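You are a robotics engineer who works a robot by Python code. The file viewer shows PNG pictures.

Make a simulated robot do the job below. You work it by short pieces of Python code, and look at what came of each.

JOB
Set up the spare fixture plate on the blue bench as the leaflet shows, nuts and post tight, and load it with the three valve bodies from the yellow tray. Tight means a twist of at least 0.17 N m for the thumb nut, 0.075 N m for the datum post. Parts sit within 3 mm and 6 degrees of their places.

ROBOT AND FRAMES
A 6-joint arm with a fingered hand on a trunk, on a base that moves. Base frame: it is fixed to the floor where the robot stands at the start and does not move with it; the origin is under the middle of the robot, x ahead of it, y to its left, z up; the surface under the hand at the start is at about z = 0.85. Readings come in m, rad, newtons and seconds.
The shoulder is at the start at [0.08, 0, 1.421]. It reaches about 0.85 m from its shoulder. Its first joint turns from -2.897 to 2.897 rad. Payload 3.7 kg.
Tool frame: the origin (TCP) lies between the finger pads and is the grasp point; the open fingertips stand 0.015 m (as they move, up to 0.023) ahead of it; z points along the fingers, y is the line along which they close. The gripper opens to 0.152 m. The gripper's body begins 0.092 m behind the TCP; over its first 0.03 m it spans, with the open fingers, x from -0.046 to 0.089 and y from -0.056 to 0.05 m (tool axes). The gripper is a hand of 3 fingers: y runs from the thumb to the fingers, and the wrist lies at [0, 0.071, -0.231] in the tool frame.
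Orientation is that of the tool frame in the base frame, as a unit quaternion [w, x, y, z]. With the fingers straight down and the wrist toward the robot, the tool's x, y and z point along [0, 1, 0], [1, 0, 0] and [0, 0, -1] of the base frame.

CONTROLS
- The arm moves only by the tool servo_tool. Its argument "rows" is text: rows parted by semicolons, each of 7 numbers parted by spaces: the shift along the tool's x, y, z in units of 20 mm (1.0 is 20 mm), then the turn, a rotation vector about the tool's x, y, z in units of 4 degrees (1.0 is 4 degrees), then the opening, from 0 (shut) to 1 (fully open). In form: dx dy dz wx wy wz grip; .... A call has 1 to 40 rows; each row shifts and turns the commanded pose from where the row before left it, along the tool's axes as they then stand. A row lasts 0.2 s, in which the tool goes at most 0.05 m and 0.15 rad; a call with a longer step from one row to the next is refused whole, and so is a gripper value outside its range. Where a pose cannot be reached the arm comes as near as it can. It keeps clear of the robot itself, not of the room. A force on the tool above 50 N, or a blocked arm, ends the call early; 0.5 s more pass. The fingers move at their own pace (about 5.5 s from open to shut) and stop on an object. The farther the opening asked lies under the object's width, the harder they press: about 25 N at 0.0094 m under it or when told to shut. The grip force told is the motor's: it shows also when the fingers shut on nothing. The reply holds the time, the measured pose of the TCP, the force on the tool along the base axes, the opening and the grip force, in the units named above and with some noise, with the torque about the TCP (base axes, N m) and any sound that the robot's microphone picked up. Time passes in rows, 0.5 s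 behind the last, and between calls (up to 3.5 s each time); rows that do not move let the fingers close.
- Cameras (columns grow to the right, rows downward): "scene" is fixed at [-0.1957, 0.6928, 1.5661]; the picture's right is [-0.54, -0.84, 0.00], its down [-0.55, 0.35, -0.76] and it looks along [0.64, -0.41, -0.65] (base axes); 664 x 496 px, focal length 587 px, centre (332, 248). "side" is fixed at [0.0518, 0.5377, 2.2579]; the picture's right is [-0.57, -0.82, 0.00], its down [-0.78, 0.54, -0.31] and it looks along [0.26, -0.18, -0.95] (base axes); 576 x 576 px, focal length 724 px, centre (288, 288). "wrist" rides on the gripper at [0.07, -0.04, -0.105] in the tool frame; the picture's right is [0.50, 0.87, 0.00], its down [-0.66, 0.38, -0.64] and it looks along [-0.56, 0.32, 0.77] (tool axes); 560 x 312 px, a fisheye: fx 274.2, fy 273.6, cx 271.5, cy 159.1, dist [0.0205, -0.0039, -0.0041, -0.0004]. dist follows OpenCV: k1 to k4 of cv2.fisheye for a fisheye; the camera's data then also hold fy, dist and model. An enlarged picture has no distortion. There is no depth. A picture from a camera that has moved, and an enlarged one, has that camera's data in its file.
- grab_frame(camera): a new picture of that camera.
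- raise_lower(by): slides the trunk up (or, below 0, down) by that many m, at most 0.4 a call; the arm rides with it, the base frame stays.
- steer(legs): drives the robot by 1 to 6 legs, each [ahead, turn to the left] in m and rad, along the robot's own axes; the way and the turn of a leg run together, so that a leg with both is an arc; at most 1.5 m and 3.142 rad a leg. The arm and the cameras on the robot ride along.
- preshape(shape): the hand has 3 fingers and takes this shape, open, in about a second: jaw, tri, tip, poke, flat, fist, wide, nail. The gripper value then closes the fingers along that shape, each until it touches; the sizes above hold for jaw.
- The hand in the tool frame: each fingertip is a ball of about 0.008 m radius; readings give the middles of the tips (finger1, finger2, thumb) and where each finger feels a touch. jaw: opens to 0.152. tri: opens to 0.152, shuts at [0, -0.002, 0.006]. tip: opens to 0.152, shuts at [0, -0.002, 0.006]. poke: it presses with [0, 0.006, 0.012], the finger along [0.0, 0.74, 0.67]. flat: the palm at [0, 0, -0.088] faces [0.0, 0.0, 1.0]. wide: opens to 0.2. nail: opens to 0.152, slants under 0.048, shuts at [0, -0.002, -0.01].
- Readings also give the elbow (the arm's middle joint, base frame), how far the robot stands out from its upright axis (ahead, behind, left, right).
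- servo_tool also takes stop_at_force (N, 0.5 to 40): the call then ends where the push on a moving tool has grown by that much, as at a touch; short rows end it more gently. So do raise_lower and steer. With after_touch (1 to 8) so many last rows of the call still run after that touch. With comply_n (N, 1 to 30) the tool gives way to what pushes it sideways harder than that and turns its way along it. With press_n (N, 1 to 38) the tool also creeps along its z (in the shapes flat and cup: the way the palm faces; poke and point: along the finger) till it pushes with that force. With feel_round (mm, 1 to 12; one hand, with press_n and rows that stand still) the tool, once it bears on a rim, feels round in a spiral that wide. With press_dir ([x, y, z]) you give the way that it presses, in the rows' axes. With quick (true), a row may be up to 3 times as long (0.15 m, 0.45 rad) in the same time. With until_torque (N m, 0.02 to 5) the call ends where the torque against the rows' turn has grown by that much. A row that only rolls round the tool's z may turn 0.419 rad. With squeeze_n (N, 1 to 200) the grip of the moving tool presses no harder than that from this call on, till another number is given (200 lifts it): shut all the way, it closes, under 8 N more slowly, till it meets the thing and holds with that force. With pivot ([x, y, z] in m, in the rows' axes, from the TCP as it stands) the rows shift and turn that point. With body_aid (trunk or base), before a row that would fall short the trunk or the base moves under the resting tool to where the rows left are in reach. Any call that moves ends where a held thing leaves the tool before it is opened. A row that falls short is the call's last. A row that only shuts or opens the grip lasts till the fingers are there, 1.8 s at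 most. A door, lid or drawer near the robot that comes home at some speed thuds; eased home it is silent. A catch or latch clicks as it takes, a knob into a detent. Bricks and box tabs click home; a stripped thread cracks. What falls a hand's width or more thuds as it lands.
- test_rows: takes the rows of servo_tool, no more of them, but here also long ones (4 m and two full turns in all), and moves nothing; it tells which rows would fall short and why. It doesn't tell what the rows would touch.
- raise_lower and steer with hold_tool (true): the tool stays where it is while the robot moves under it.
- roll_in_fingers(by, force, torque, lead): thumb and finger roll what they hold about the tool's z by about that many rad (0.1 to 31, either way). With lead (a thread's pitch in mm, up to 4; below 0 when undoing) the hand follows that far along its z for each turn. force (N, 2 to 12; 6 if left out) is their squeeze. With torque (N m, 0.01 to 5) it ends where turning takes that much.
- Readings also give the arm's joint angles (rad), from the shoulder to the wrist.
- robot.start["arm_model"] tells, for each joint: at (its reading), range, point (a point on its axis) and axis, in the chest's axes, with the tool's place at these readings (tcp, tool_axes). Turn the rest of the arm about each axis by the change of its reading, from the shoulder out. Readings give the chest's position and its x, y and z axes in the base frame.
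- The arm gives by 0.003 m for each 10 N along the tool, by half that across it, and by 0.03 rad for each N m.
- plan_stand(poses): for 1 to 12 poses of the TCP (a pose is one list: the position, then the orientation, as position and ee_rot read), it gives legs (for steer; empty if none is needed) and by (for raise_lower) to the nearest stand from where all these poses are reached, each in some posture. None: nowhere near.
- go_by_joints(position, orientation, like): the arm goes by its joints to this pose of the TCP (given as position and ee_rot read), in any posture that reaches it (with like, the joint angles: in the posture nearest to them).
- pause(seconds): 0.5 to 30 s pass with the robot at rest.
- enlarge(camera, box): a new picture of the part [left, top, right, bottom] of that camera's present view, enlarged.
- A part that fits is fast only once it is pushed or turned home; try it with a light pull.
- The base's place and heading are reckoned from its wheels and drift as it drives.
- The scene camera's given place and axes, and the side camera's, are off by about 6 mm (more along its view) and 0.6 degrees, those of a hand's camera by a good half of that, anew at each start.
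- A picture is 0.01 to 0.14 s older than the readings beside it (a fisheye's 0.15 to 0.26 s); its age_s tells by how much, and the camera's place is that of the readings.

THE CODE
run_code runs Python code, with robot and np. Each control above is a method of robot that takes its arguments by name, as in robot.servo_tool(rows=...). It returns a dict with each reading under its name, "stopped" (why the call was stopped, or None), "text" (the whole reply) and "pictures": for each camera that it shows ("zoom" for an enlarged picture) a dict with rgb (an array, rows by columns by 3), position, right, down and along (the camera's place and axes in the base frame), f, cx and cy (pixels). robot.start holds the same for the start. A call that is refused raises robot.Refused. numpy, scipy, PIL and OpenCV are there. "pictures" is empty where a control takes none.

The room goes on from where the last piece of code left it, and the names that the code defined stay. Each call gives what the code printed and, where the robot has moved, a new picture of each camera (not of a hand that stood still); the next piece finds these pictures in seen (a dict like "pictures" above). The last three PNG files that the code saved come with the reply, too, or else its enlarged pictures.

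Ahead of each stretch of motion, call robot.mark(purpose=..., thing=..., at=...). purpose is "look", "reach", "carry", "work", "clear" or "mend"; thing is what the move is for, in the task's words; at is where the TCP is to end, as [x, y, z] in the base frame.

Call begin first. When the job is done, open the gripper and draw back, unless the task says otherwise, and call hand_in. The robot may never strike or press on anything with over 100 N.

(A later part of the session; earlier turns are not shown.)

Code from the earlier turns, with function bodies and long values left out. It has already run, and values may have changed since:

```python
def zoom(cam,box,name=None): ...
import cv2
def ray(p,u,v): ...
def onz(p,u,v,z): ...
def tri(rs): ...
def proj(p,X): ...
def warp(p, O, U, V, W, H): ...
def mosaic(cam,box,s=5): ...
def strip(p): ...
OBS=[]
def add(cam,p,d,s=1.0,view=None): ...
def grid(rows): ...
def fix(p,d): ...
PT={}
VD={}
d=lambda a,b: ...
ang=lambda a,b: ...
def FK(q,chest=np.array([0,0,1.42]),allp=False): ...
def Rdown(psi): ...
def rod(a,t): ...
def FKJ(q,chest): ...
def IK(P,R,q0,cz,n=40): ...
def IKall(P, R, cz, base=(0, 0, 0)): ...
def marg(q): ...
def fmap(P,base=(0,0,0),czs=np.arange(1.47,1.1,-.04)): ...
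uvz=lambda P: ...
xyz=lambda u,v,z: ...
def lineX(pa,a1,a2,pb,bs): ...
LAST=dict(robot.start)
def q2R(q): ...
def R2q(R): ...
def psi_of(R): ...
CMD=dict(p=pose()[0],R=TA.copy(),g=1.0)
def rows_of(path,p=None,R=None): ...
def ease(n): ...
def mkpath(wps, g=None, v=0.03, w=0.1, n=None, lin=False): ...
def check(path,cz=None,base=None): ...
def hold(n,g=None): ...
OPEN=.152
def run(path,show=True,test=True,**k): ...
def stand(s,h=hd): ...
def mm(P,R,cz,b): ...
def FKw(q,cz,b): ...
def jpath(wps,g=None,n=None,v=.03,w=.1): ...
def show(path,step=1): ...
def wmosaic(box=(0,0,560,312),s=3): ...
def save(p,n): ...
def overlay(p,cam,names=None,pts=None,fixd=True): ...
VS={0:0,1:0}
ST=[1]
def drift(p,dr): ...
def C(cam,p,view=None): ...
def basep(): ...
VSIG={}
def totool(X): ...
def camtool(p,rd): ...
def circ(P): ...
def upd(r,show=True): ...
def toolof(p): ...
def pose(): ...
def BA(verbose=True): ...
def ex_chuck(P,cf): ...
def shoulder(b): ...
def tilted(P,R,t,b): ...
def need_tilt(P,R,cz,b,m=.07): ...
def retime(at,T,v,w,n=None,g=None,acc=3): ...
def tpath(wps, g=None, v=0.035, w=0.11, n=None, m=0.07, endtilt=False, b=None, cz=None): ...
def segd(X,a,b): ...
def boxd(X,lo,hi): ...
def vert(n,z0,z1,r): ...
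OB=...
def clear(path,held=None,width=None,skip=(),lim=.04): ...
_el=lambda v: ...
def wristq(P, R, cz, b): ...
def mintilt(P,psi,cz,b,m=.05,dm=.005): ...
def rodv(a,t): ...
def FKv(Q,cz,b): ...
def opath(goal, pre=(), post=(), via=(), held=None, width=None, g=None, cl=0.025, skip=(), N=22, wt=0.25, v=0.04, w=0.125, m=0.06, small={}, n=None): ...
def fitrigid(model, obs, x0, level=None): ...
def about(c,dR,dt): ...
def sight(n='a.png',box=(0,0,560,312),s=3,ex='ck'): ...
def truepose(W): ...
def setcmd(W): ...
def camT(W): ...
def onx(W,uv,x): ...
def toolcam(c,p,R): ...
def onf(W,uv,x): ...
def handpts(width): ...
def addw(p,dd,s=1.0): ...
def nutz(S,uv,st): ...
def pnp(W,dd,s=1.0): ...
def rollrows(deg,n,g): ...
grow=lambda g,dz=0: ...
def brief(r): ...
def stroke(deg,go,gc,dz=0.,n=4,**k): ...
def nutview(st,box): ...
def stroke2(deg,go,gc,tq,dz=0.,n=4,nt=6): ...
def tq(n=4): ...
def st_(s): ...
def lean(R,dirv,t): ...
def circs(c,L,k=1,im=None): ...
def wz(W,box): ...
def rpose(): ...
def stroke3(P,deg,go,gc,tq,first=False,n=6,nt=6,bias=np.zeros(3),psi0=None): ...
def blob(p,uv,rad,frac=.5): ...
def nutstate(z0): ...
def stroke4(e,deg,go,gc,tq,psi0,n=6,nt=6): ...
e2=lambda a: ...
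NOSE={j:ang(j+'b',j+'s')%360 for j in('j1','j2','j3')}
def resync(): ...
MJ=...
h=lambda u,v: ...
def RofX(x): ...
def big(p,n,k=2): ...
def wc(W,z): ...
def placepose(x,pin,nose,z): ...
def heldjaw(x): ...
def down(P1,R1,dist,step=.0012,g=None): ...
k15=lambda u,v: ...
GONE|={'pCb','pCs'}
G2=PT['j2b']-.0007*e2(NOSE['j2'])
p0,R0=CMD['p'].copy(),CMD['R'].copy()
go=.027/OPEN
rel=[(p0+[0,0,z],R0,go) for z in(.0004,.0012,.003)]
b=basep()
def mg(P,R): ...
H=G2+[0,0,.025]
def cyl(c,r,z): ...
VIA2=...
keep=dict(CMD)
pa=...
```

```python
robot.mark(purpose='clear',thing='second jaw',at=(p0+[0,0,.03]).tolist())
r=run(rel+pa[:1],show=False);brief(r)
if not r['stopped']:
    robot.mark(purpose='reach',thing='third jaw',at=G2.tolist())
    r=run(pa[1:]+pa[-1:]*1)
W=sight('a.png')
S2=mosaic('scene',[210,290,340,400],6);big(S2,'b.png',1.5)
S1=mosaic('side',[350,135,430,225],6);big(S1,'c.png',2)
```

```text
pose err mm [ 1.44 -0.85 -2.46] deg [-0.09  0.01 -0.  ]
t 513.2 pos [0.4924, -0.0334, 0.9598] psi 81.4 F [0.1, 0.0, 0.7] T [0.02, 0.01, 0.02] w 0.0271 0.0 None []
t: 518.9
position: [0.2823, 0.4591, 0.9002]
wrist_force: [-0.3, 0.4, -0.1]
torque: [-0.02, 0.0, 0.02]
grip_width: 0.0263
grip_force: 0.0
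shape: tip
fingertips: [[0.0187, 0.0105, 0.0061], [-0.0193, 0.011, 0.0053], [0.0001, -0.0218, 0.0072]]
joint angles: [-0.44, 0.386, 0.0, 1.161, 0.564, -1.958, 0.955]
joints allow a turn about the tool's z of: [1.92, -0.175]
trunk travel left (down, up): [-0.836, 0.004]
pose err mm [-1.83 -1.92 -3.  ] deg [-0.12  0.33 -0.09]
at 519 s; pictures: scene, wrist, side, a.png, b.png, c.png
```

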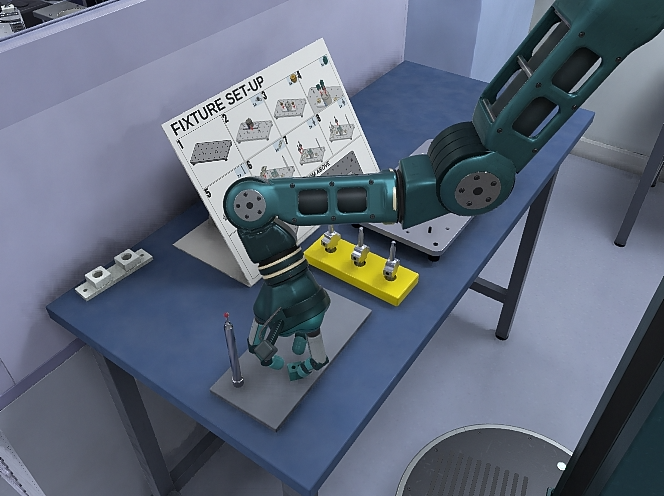

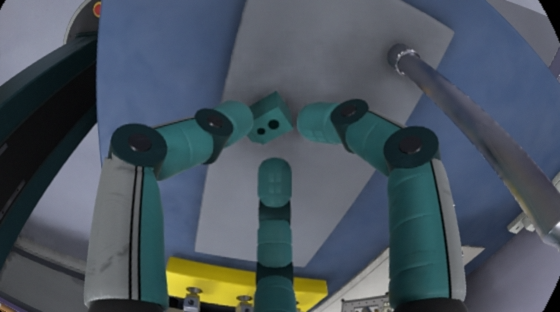

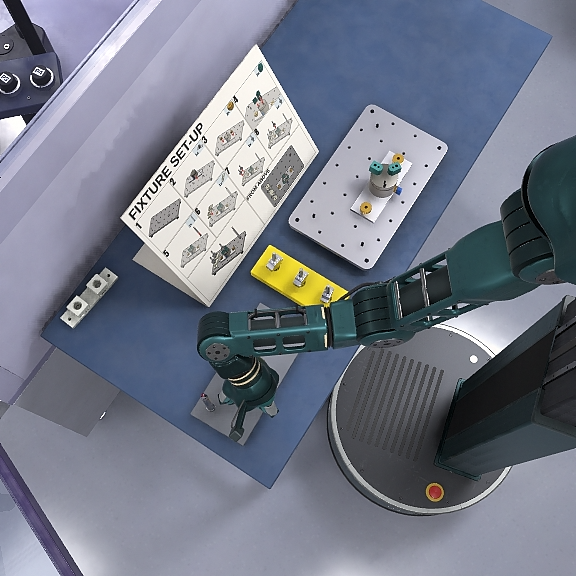

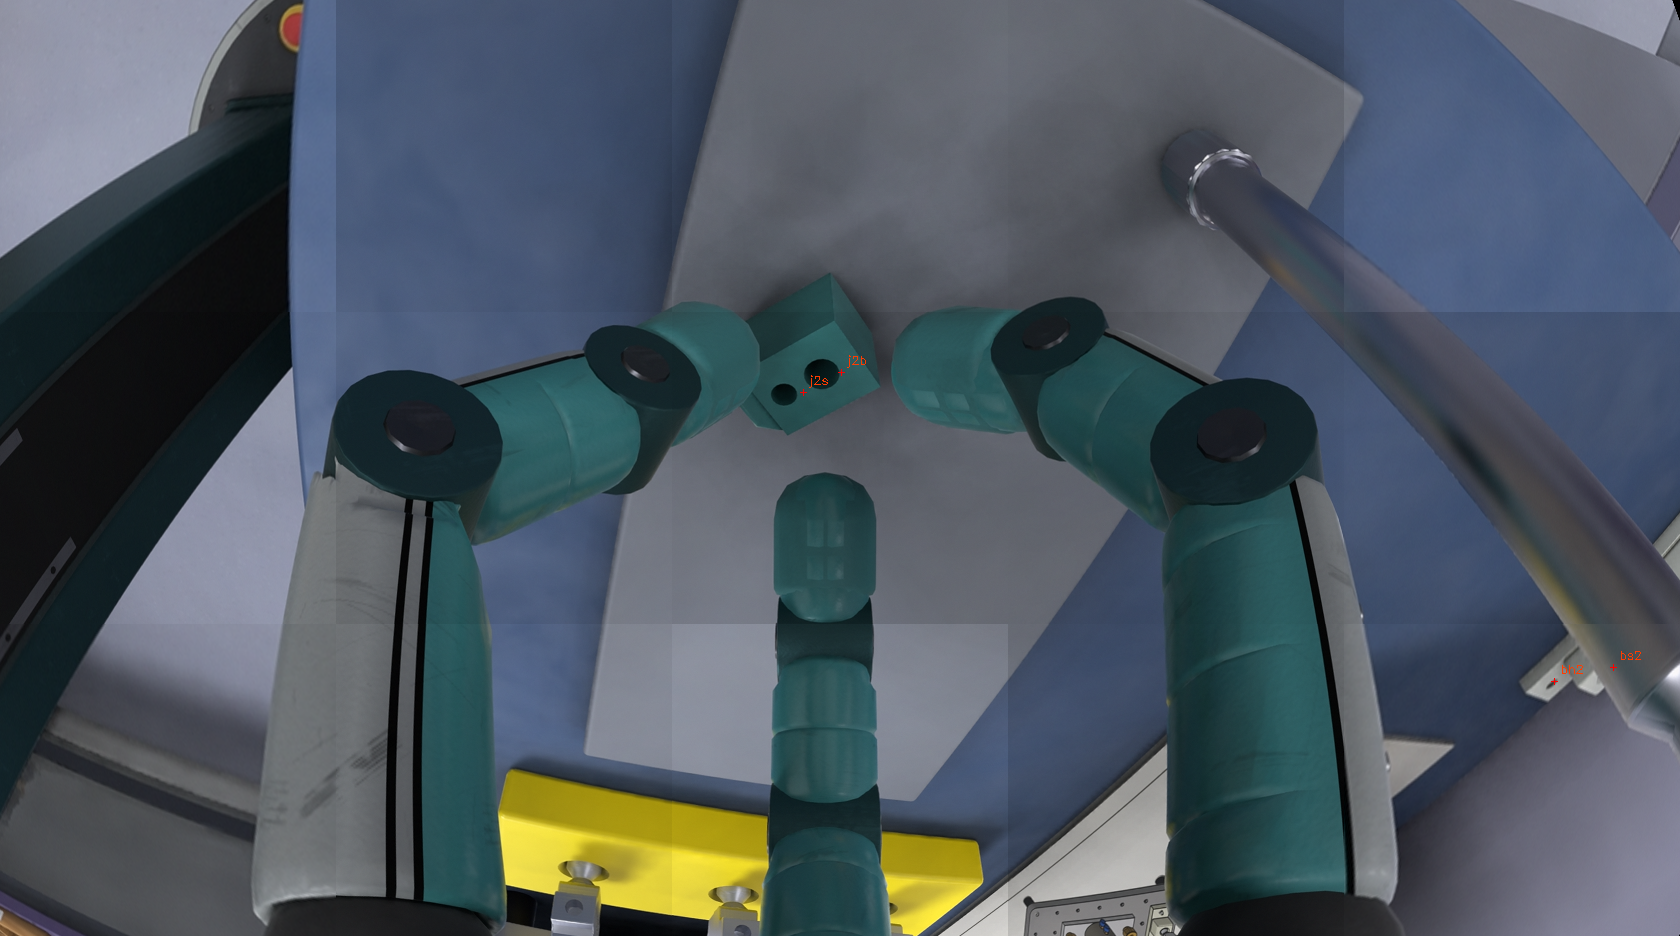

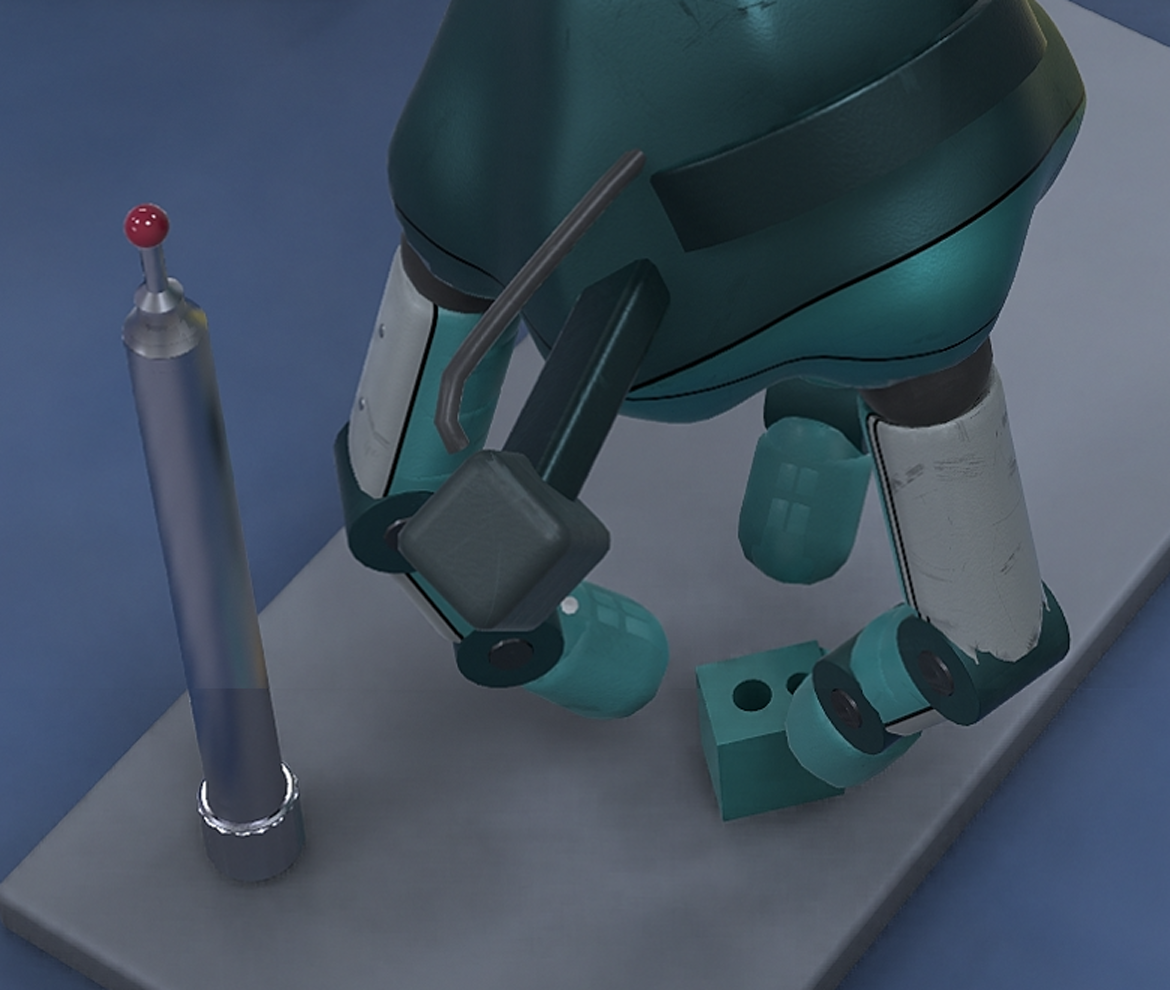

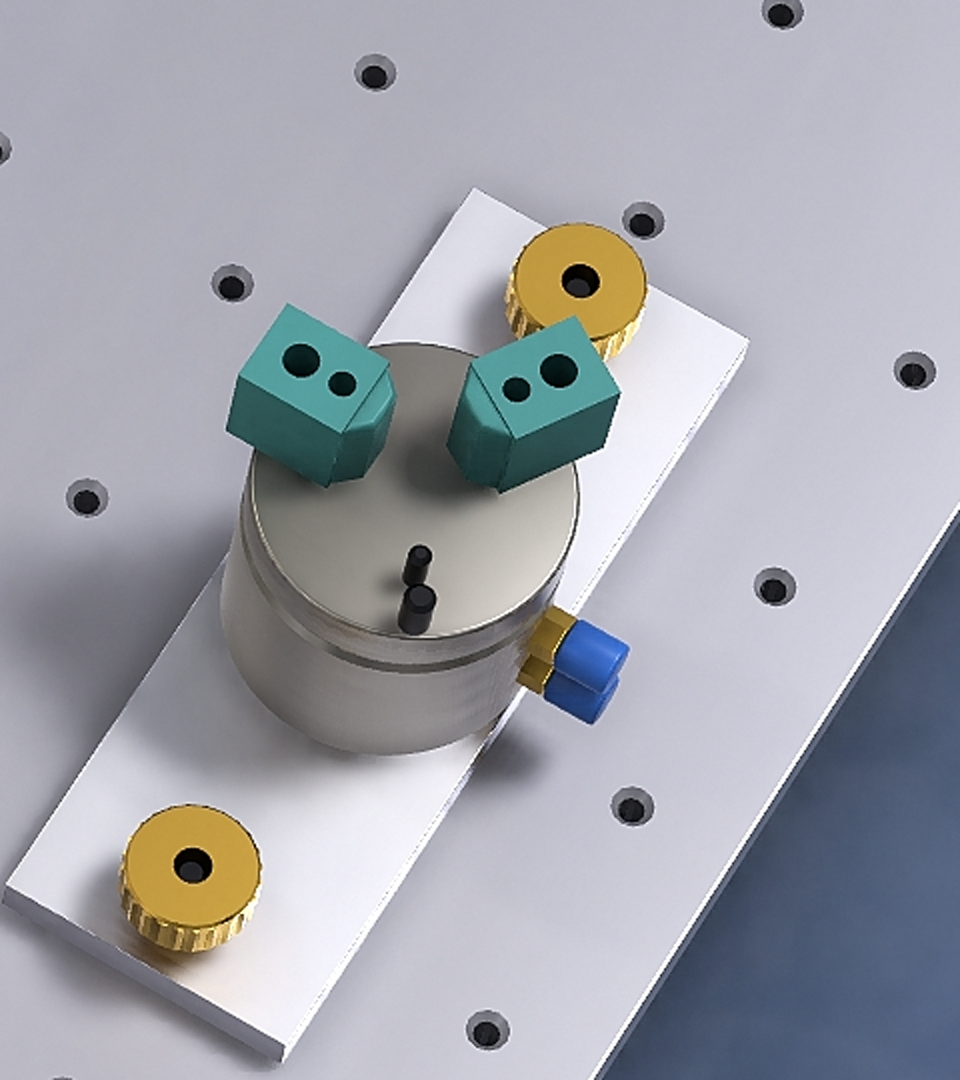

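```python
cw=pnp(W,{'j2b':(821,374),'j2s':(784,394),'bh1':(1552,684)},3)
def tipsov(S,cam,n,k=1.5,rad=.009):
    c=C(cam,S);im=cv2.resize(S['rgb'],None,fx=k,fy=k,interpolation=cv2.INTER_CUBIC)
    for t in LAST['fingertips']:
        X=CMD['p']+CMD['R']@np.array(t);u,v=proj(c,X)*k;rr=rad*c['f']*k/((X-c['position'])@c['along']);cv2.circle(im,(int(u),int(v)),int(rr),(255,0,0),1)
    save(im,n)
tipsov(S2,'scene','b.png')
print(CMD['p']-G2)
save(circs(cw,[(np.r_[PT['ball'][:2],z],r_) for z,r_ in[(.86,.008),(.872,.008),(.92,.006),(.98,.006)]]),'a.png')
```

```text
pnp max res 61.9 vd [-0.0061  0.0016 -0.0126  0.0156  0.0891 -0.1451] tool [0.2794 0.4664 0.909 ] psi 20.60 z [-0.0224  0.0234 -0.9995]
[-0.0051  0.0061  0.0315]
at 519 s; pictures: b.png, a.png
```

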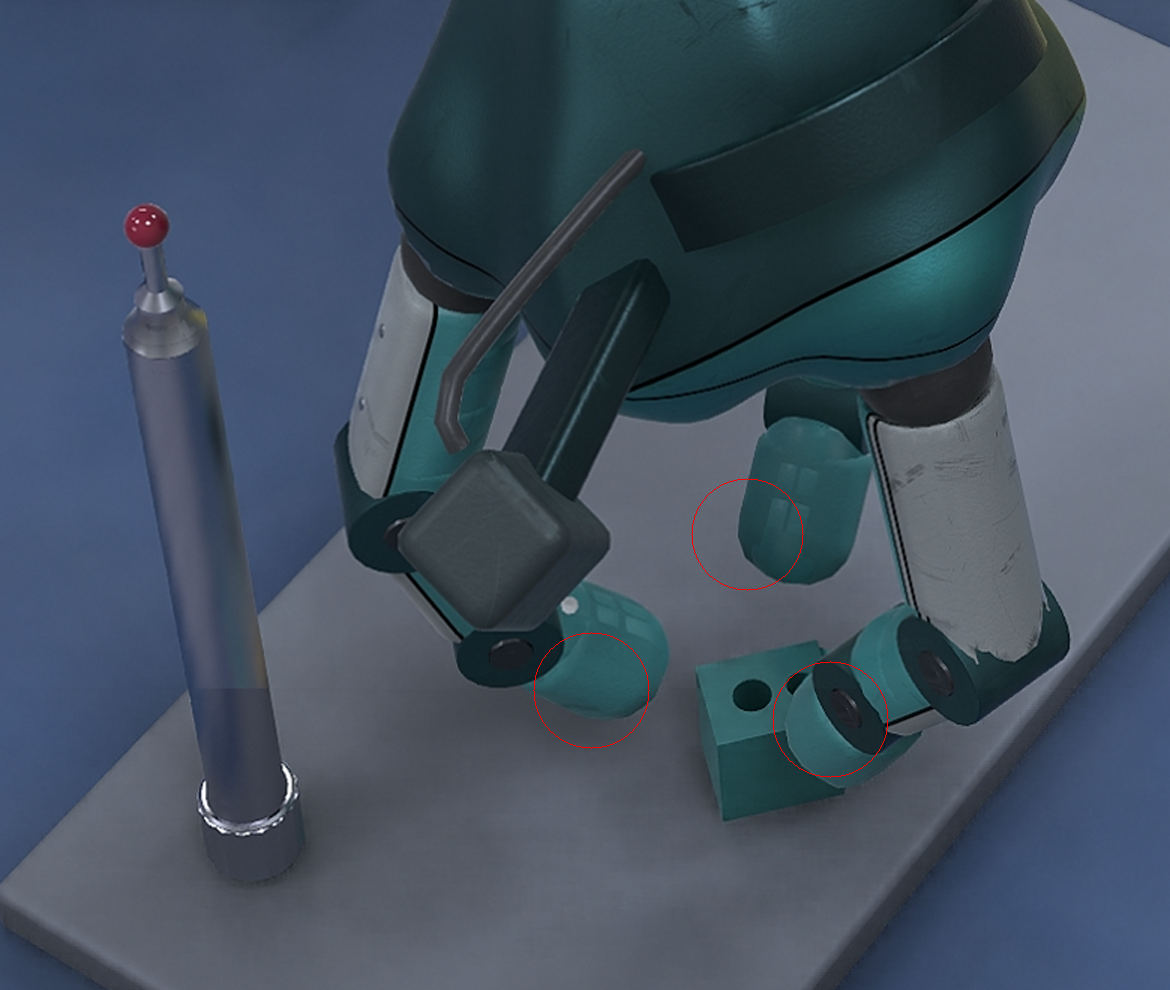

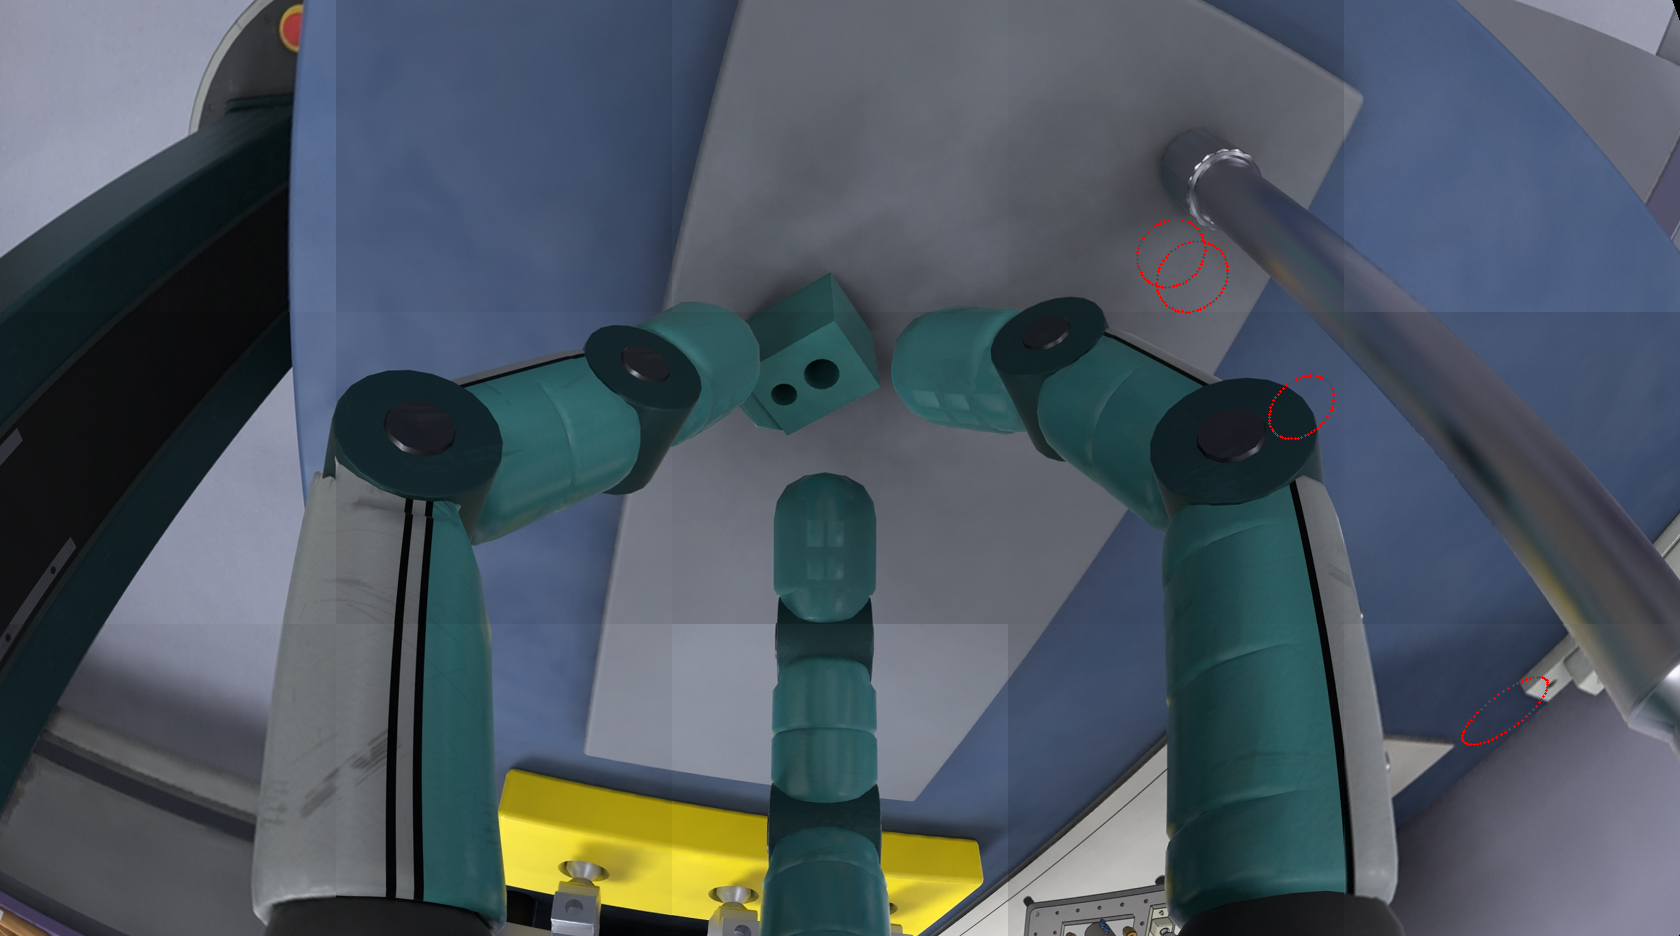

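```python
bad=W['view']
del OBS[-3:]
cw=pnp(W,{'j2b':(821,374),'j2s':(784,394),'bh2':(1552,684)},3)
tipsov(S2,'scene','b.png')
print(CMD['p']-G2)
save(circs(cw,[(np.r_[PT['ball'][:2],z],r_) for z,r_ in[(.86,.008),(.872,.008),(.92,.006),(.98,.006)]]),'a.png')
```

```text
pnp max res 2.1 vd [ 0.003  -0.0002  0.0007  0.0016  0.0022  0.0004] tool [0.2846 0.4587 0.8988] psi 10.96 z [ 0.0067  0.0331 -0.9994]
[ 0.     -0.0017  0.0213]
at 519 s; pictures: b.png, a.png
```

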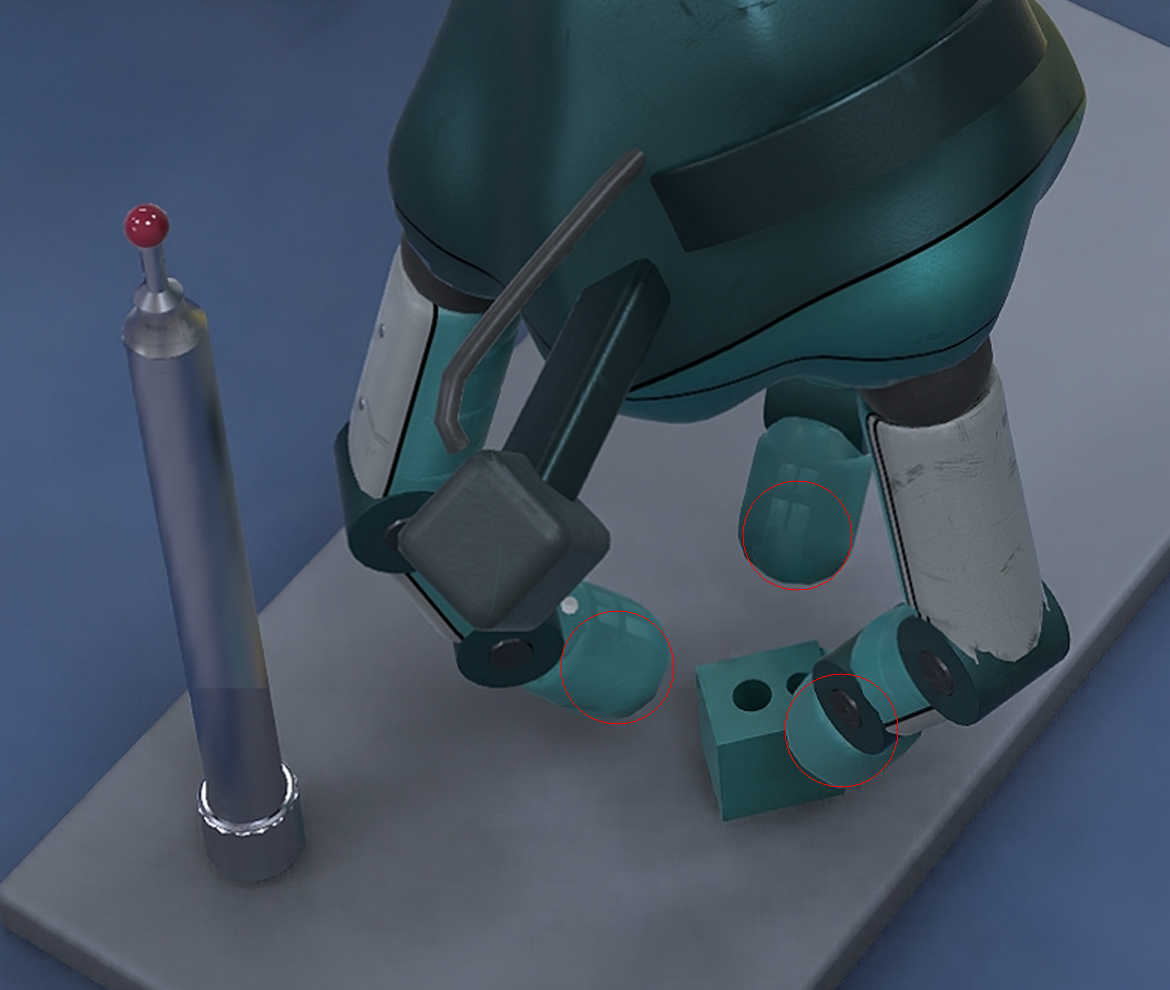

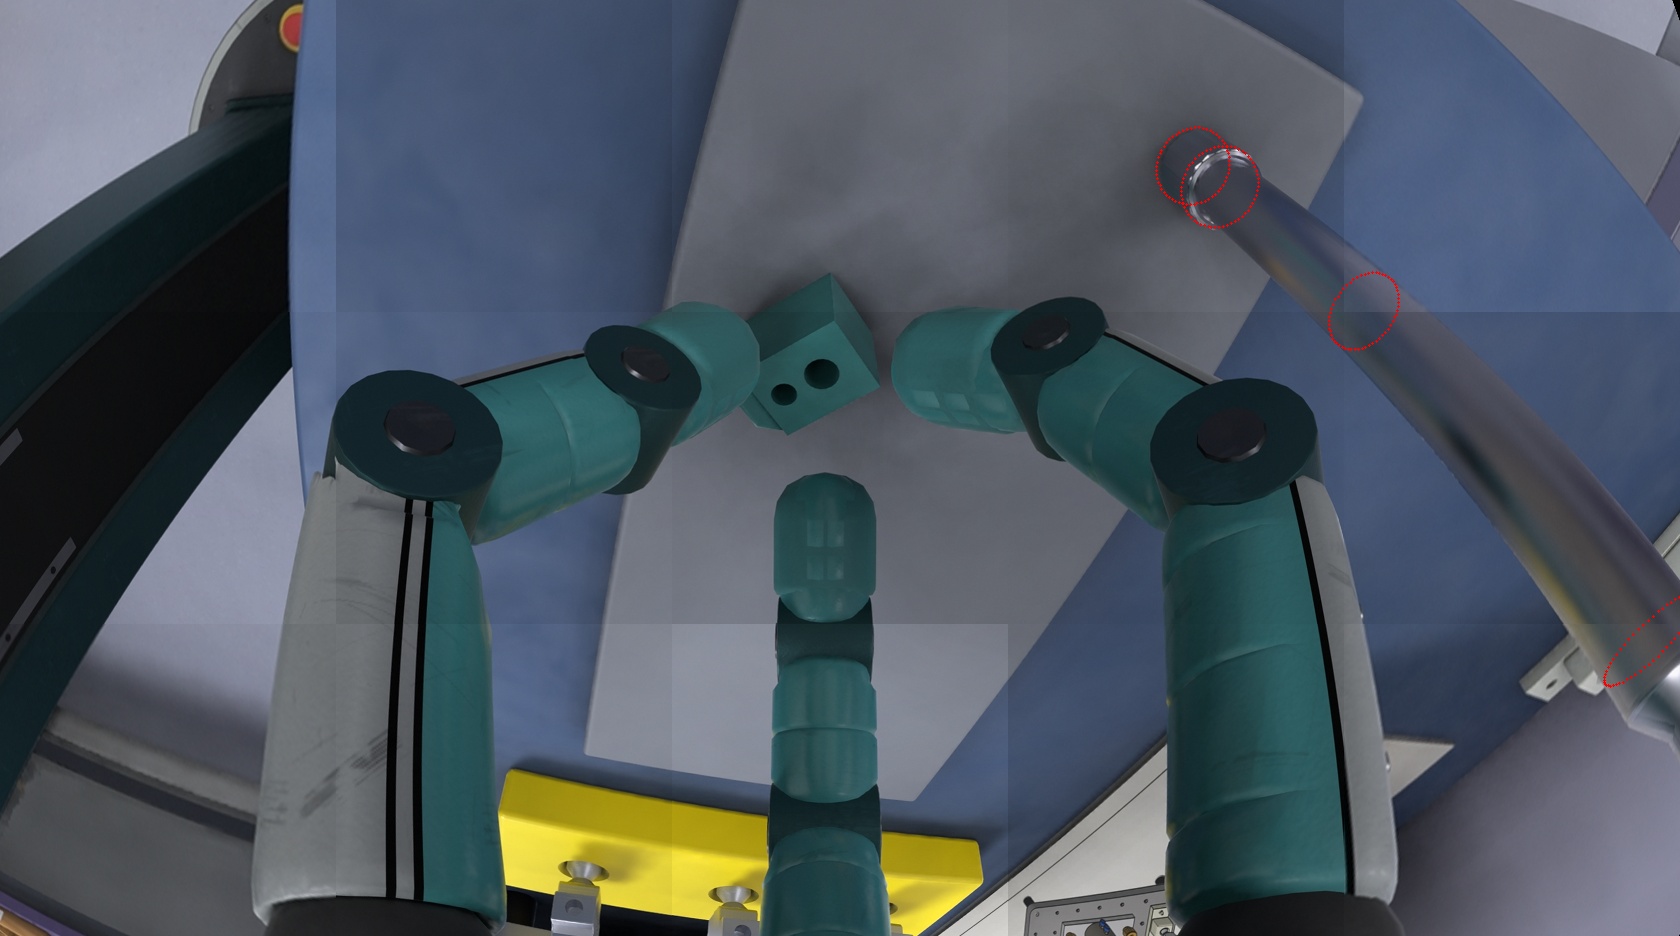

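```python
R2=lean(Rdown(NOSE['j2']+120),e2(NOSE['j2']),1.5)
pa=mkpath([(G2+[0,0,.013],R2),(G2,R2)],n=4)
r=run(pa,show=False,stop_at_force=5);brief(r)
if not r['stopped']:
    r=run(hold(2,.012/OPEN),squeeze_n=10)
W=sight('a.png',(120,30,440,250),3)
S2=mosaic('scene',[220,290,340,400],6);big(S2,'b.png',1.5)
```

```text
pose err mm [-1.28 -0.66  2.12] deg [-0.18  0.23  0.02]
t 520.2 pos [0.2819, 0.4618, 0.8802] psi 13.5 F [-0.7, -0.3, 0.5] T [-0.03, -0.01, -0.04] w 0.0263 0.0 None []
t: 521.3
position: [0.2819, 0.4618, 0.8799]
wrist_force: [1.0, -0.4, -0.2]
mean force: [-0.17, -0.09, 0.03]
torque: [-0.03, 0.01, 0.01]
grip_width: 0.0169
grip_force: 7.3
shape: tip
fingertips: [[0.0111, 0.0061, 0.0031], [-0.0155, 0.0079, 0.0057], [0.0011, -0.015, 0.0055]]
touch: [[0.0061, 0.0032, 0.0043], [-0.0118, 0.0031, 0.006], [-0.0031, -0.0107, 0.0061]]
joint angles: [-0.45, 0.424, 0.0, 1.019, 0.529, -1.894, 0.874]
joints allow a turn about the tool's z of: [2.094, -0.524]
trunk travel left (down, up): [-0.836, 0.004]
pose err mm [-1.3  -0.67  1.82] deg [-0.17  0.23 -0.01]
at 521 s; pictures: scene, wrist, side, a.png, b.png
```

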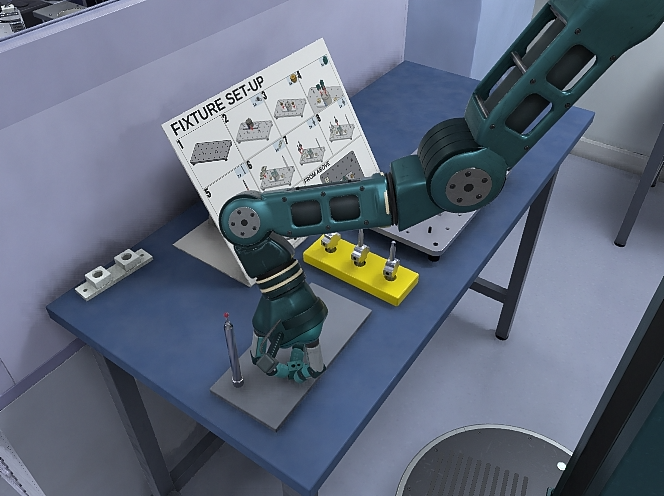

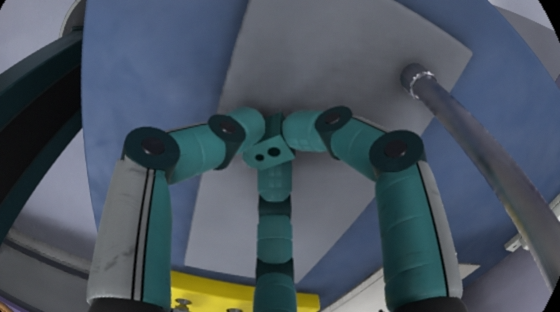

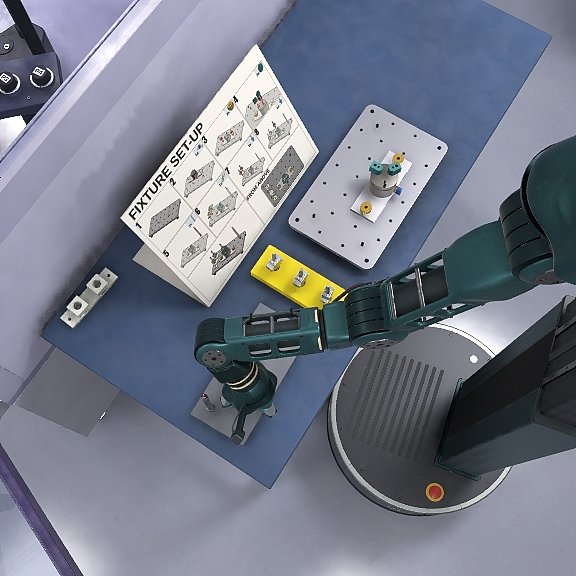

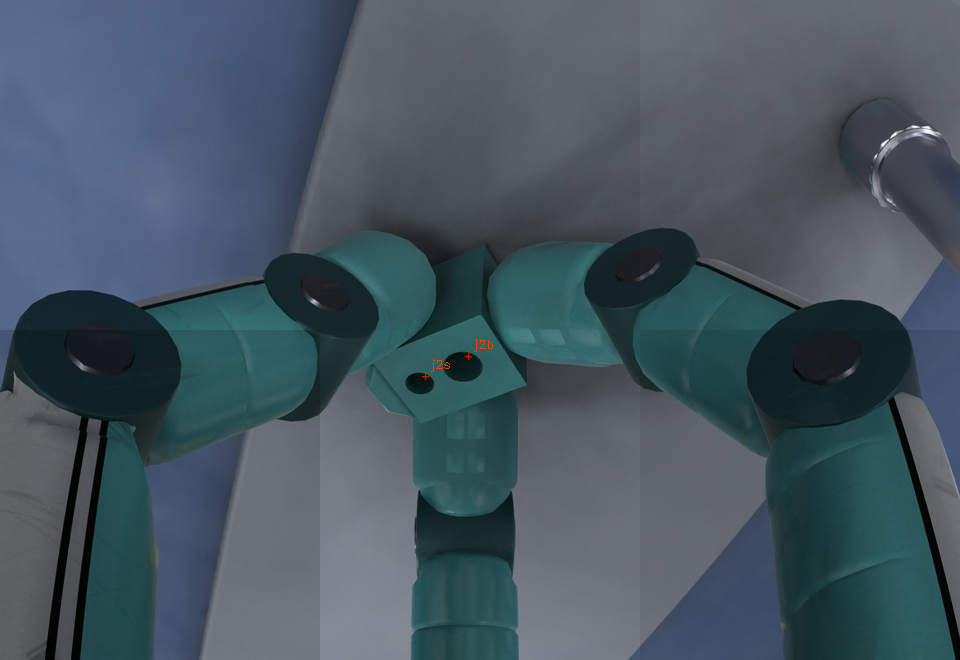

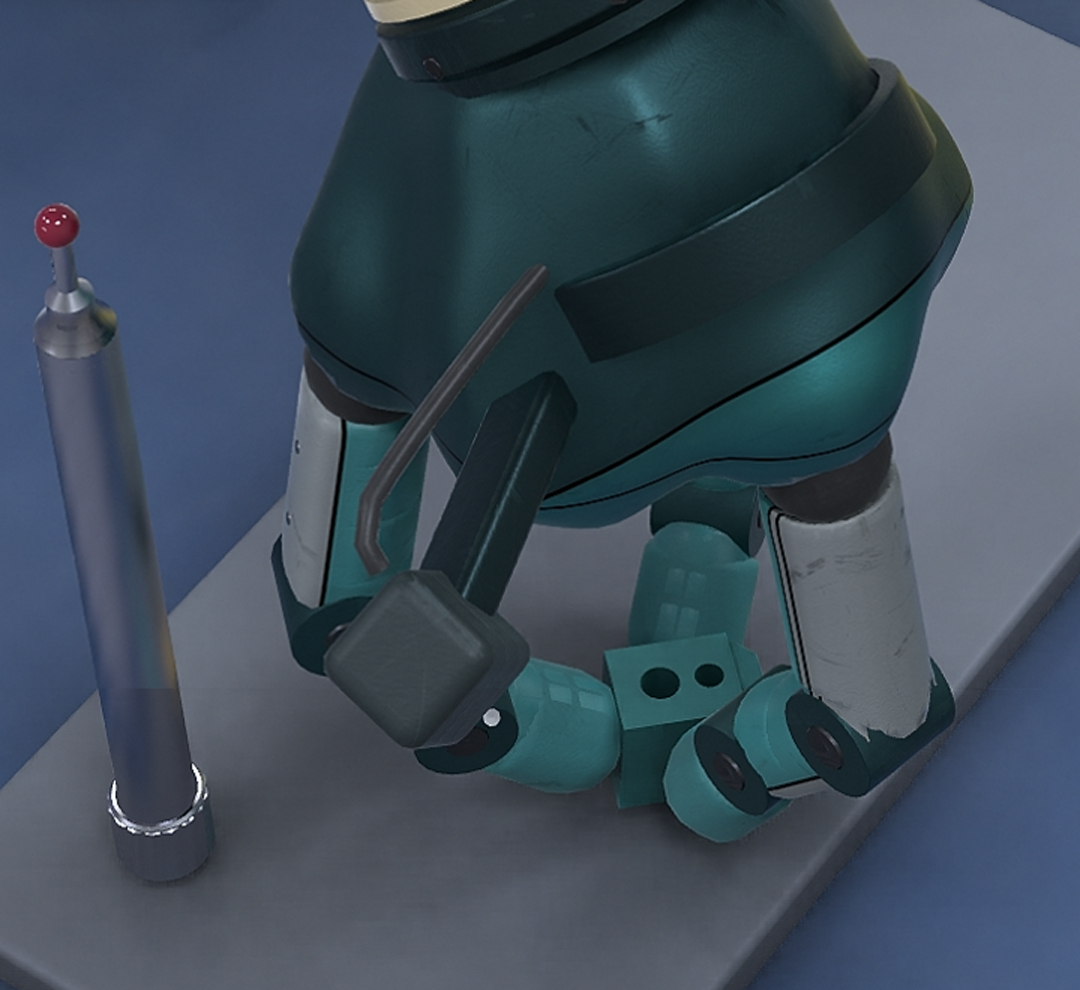

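```python
vprev=VD[bad].copy()
def same(W,vd):
    v=W['view']=max(VS)+1;VS[v]=ST[0];VD[v]=vd.copy();VSIG[v]=1.7;setcmd(W);return C('wrist',W,v)
cw=same(W,vprev);print(CMD['p'],proj(cw,np.r_[PT['ball'][:2],.872]))
cs=C('scene',S2)
obs=[(cw,n,uv) for n,uv in dict(b=(463,367),s=(420,384),br=(482,316),bl=(526,384),fl=(423,423),br0=(484,244)).items()]+[(cs,n,k15(*uv)) for n,uv in dict(b=(659,683),s=(709,676),bl=(604,651),fl=(726,633),br=(623,729),br0=(618,808)).items()]
x,J=fitrigid(MJ,obs,np.r_[PT['j2b'],0,0,np.radians(253)]);print(x[:3],PT['j2b'],CMD['R'].T@(x[:3]-CMD['p']),{k:J[k][2].round(4) for k in J})
for o in(obs[:6],obs[6:]):fitrigid(MJ,o,x)
HJ=heldjaw(x)
PH,RH=placepose(x,PT['pBb'],322.4,.9443+.0203+.003);print(PH,psi_of(RH),RH[:,2],[mm(PH+[0,0,z],RH,1.475,basep()) for z in(-.012,0,.02)])
```

```text
[0.2857 0.4619 0.8786] [900.747  166.9754]
fit res [-0.   0.2  1.3 -1.1 -1.8  1.9 -2.7  0.5 -1.  -2.2 -1.3  4.8 -1.6  0.4
 -2.1  0.  -1.5  1.  -2.2  0.8 -1.2  0.1 -0.2  1.6] tilt [ 5.01 -0.29] yaw 252.08
[0.2898 0.4577 0.8759] [0.2844 0.4597 0.8805] [-0.0051  0.003   0.0026] {'b': np.float64(0.8759), 's': np.float64(0.8752), 'fl': np.float64(0.8747), 'fr': np.float64(0.875), 'br': np.float64(0.8767), 'bl': np.float64(0.8764), 'fl0': np.float64(0.8545), 'fr0': np.float64(0.8548), 'bl0': np.float64(0.8562), 'br0': np.float64(0.8565), 'b0': np.float64(0.8557), 's0': np.float64(0.855)}
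fit res [ 0.8  0.1  0.8 -0.3 -0.9 -0.1  0.6  0.5 -0.9 -0.3 -0.4  0.1] tilt [ 5.21 -0.14] yaw 252.62
fit res [ 0.   0.  -0.3 -0.1  0.2 -0.4 -0.1  0.1  0.1  0.2  0.1  0.2] tilt [ 4.88 -1.87] yaw 251.63
[0.4693 0.0034 0.9699] 83.65038946296663 [ 0.0588 -0.0223 -0.998 ] [' 0.21', ' 0.18', ' 0.13']
at 521 s; pictures: none, as the robot has not moved
```

```python
x,J=fitrigid(MJ,obs[:6],x);print(x[:3],CMD['R'].T@(x[:3]-CMD['p']))
xs,Js=fitrigid(MJ,obs[6:],x);print(xs[:3])
HJ=heldjaw(x)
PH,RH=placepose(x,PT['pBb'],322.4,.9443+.0203+.004)
OB.pop('j2',None);GONE|={'j2b','j2s'}
p0,R0=CMD['p'].copy(),CMD['R'].copy()
pa=opath((PH+[0,0,.016],RH),pre=[(p0+[0,0,.012],R0),(p0+[0,0,.024]+.014*e2(265),lean(Rdown(7),e2(240),2))],post=[(PH,RH)],via=VIA2[::-1],held=HJ,small={'post':.02,'table':.02},m=.04)
show(pa);clear(pa,HJ);print(robot.test_rows(rows=rows_of(pa))['text'])
```

```text
fit res [ 0.8  0.1  0.8 -0.3 -0.9 -0.1  0.6  0.5 -0.9 -0.3 -0.4  0.1] tilt [ 5.21 -0.14] yaw 252.62
[0.2877 0.4599 0.8799] [-0.0023  0.0014 -0.0013]
fit res [ 0.   0.  -0.3 -0.1  0.2 -0.4 -0.1  0.1  0.1  0.2  0.1  0.2] tilt [ 4.88 -1.87] yaw 251.63
[0.2876 0.4583 0.8789]
[0.44  0.319 0.886] psi 13 tilt 1 0.1
[0.437 0.313 0.899] psi 10 tilt 2 0.05
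[0.445 0.303 0.9  ] psi 9 tilt 1 0.04
[0.476 0.293 0.896] psi 16 tilt 1 0.04
[0.497 0.283 0.896] psi 22 tilt 0 0.04
[0.512 0.271 0.897] psi 29 tilt 0 0.04
[0.524 0.258 0.898] psi 36 tilt 0 0.05
[0.535 0.245 0.9  ] psi 43 tilt 0 0.06
[0.546 0.232 0.903] psi 50 tilt 0 0.07
[0.556 0.218 0.906] psi 57 tilt 0 0.07
[0.566 0.203 0.909] psi 63 tilt 0 0.07
[0.575 0.188 0.914] psi 70 tilt 0 0.06
[0.584 0.17  0.919] psi 77 tilt 0 0.05
[0.592 0.147 0.927] psi 84 tilt 0 0.04
[0.6   0.113 0.94 ] psi 90 tilt 0 0.04
[0.604 0.076 0.952] psi 92 tilt 0 0.04
[0.6   0.04  0.961] psi 93 tilt 0 0.04
[0.587 0.005 0.967] psi 94 tilt 0 0.04
[ 0.568 -0.028  0.971] psi 93 tilt 0 0.04
[ 0.546 -0.059  0.975] psi 92 tilt 0 0.04
[ 0.521 -0.088  0.979] psi 90 tilt 0 0.04
[ 0.496 -0.116  0.983] psi 88 tilt 1 0.05
[ 0.469 -0.143  0.985] psi 86 tilt 2 0.08
[ 0.446 -0.167  0.984] psi 84 tilt 3 0.13
[ 0.439 -0.175  0.975] psi 83 tilt 4 0.17
[ 0.439 -0.175  0.967] psi 83 tilt 4 0.19
clearance {'post': (0.011, 0, 7), 'table': (0.011, 0, 44), 'leaflet': (0.024, 14, 19), 'valves': (0.023, 16, 3), 'chuck': (-0.008, 25, 42)}
every row is in reach
fingertips at the last pose, as now bent (base frame): [[0.46, 0.012, 0.966], [0.486, 0.011, 0.966], [0.468, -0.01, 0.965]]
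at 521 s; pictures: scene, wrist, side
```

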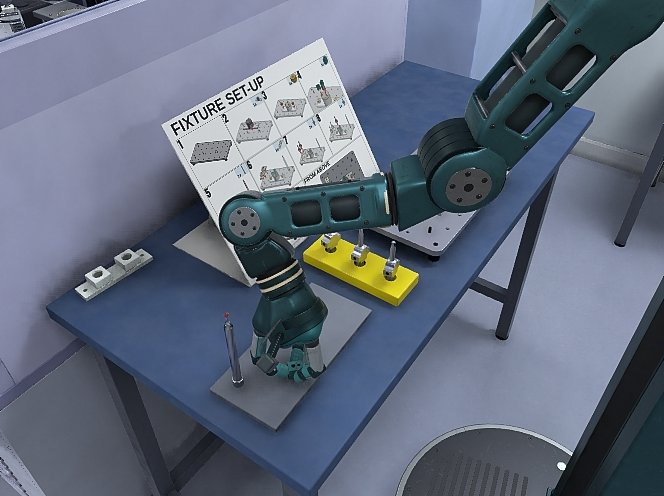

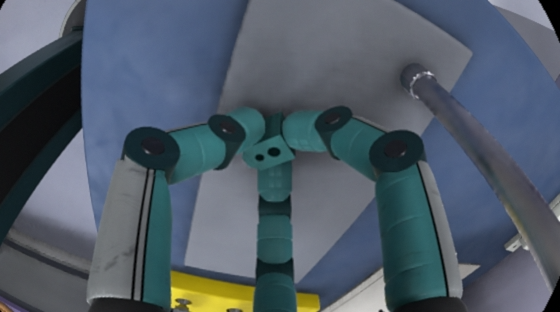

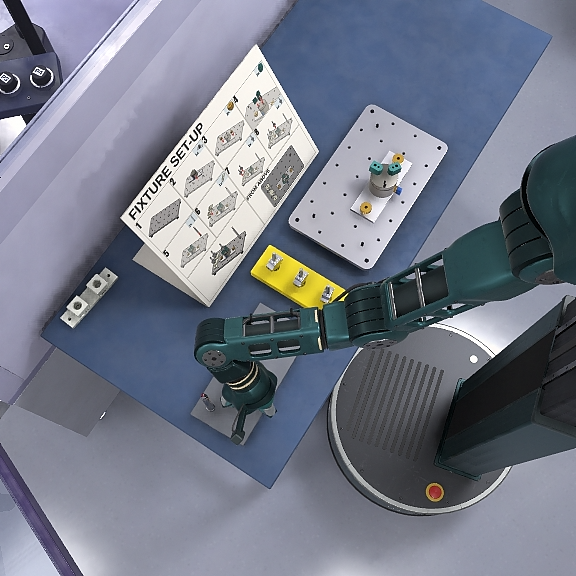

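```python
robot.mark(purpose='carry',thing='third jaw',at=(PH-[0,0,.013]).tolist())
r=run(pa+pa[-1:]*2)
W=sight('a.png',(100,20,460,292),3)
S1=mosaic('scene',[410,120,500,210],6);big(S1,'b.png',2)
```

```text
t: 527.4
position: [0.4689, 0.0053, 0.9714]
wrist_force: [0.8, -0.3, -1.2]
mean force: [0.0, -0.1, -0.41]
torque: [-0.03, -0.02, 0.03]
grip_width: 0.0177
grip_force: 7.3
shape: tip
fingertips: [[0.0124, 0.0071, 0.0041], [-0.0147, 0.008, 0.005], [0.0004, -0.0149, 0.005]]
touch: [[0.0057, 0.0029, 0.0041], [-0.0118, 0.0026, 0.0045], [-0.0033, -0.0089, 0.0054]]
joint angles: [0.667, 0.084, 0.0, 1.855, -0.75, -1.834, -1.726]
joints allow a turn about the tool's z of: [0.175, -1.222]
trunk travel left (down, up): [-0.836, 0.004]
pose err mm [-3.62 -1.38  3.76] deg [-0.31 -0.22 -0.17]
at 527 s; pictures: scene, wrist, side, a.png, b.png
```

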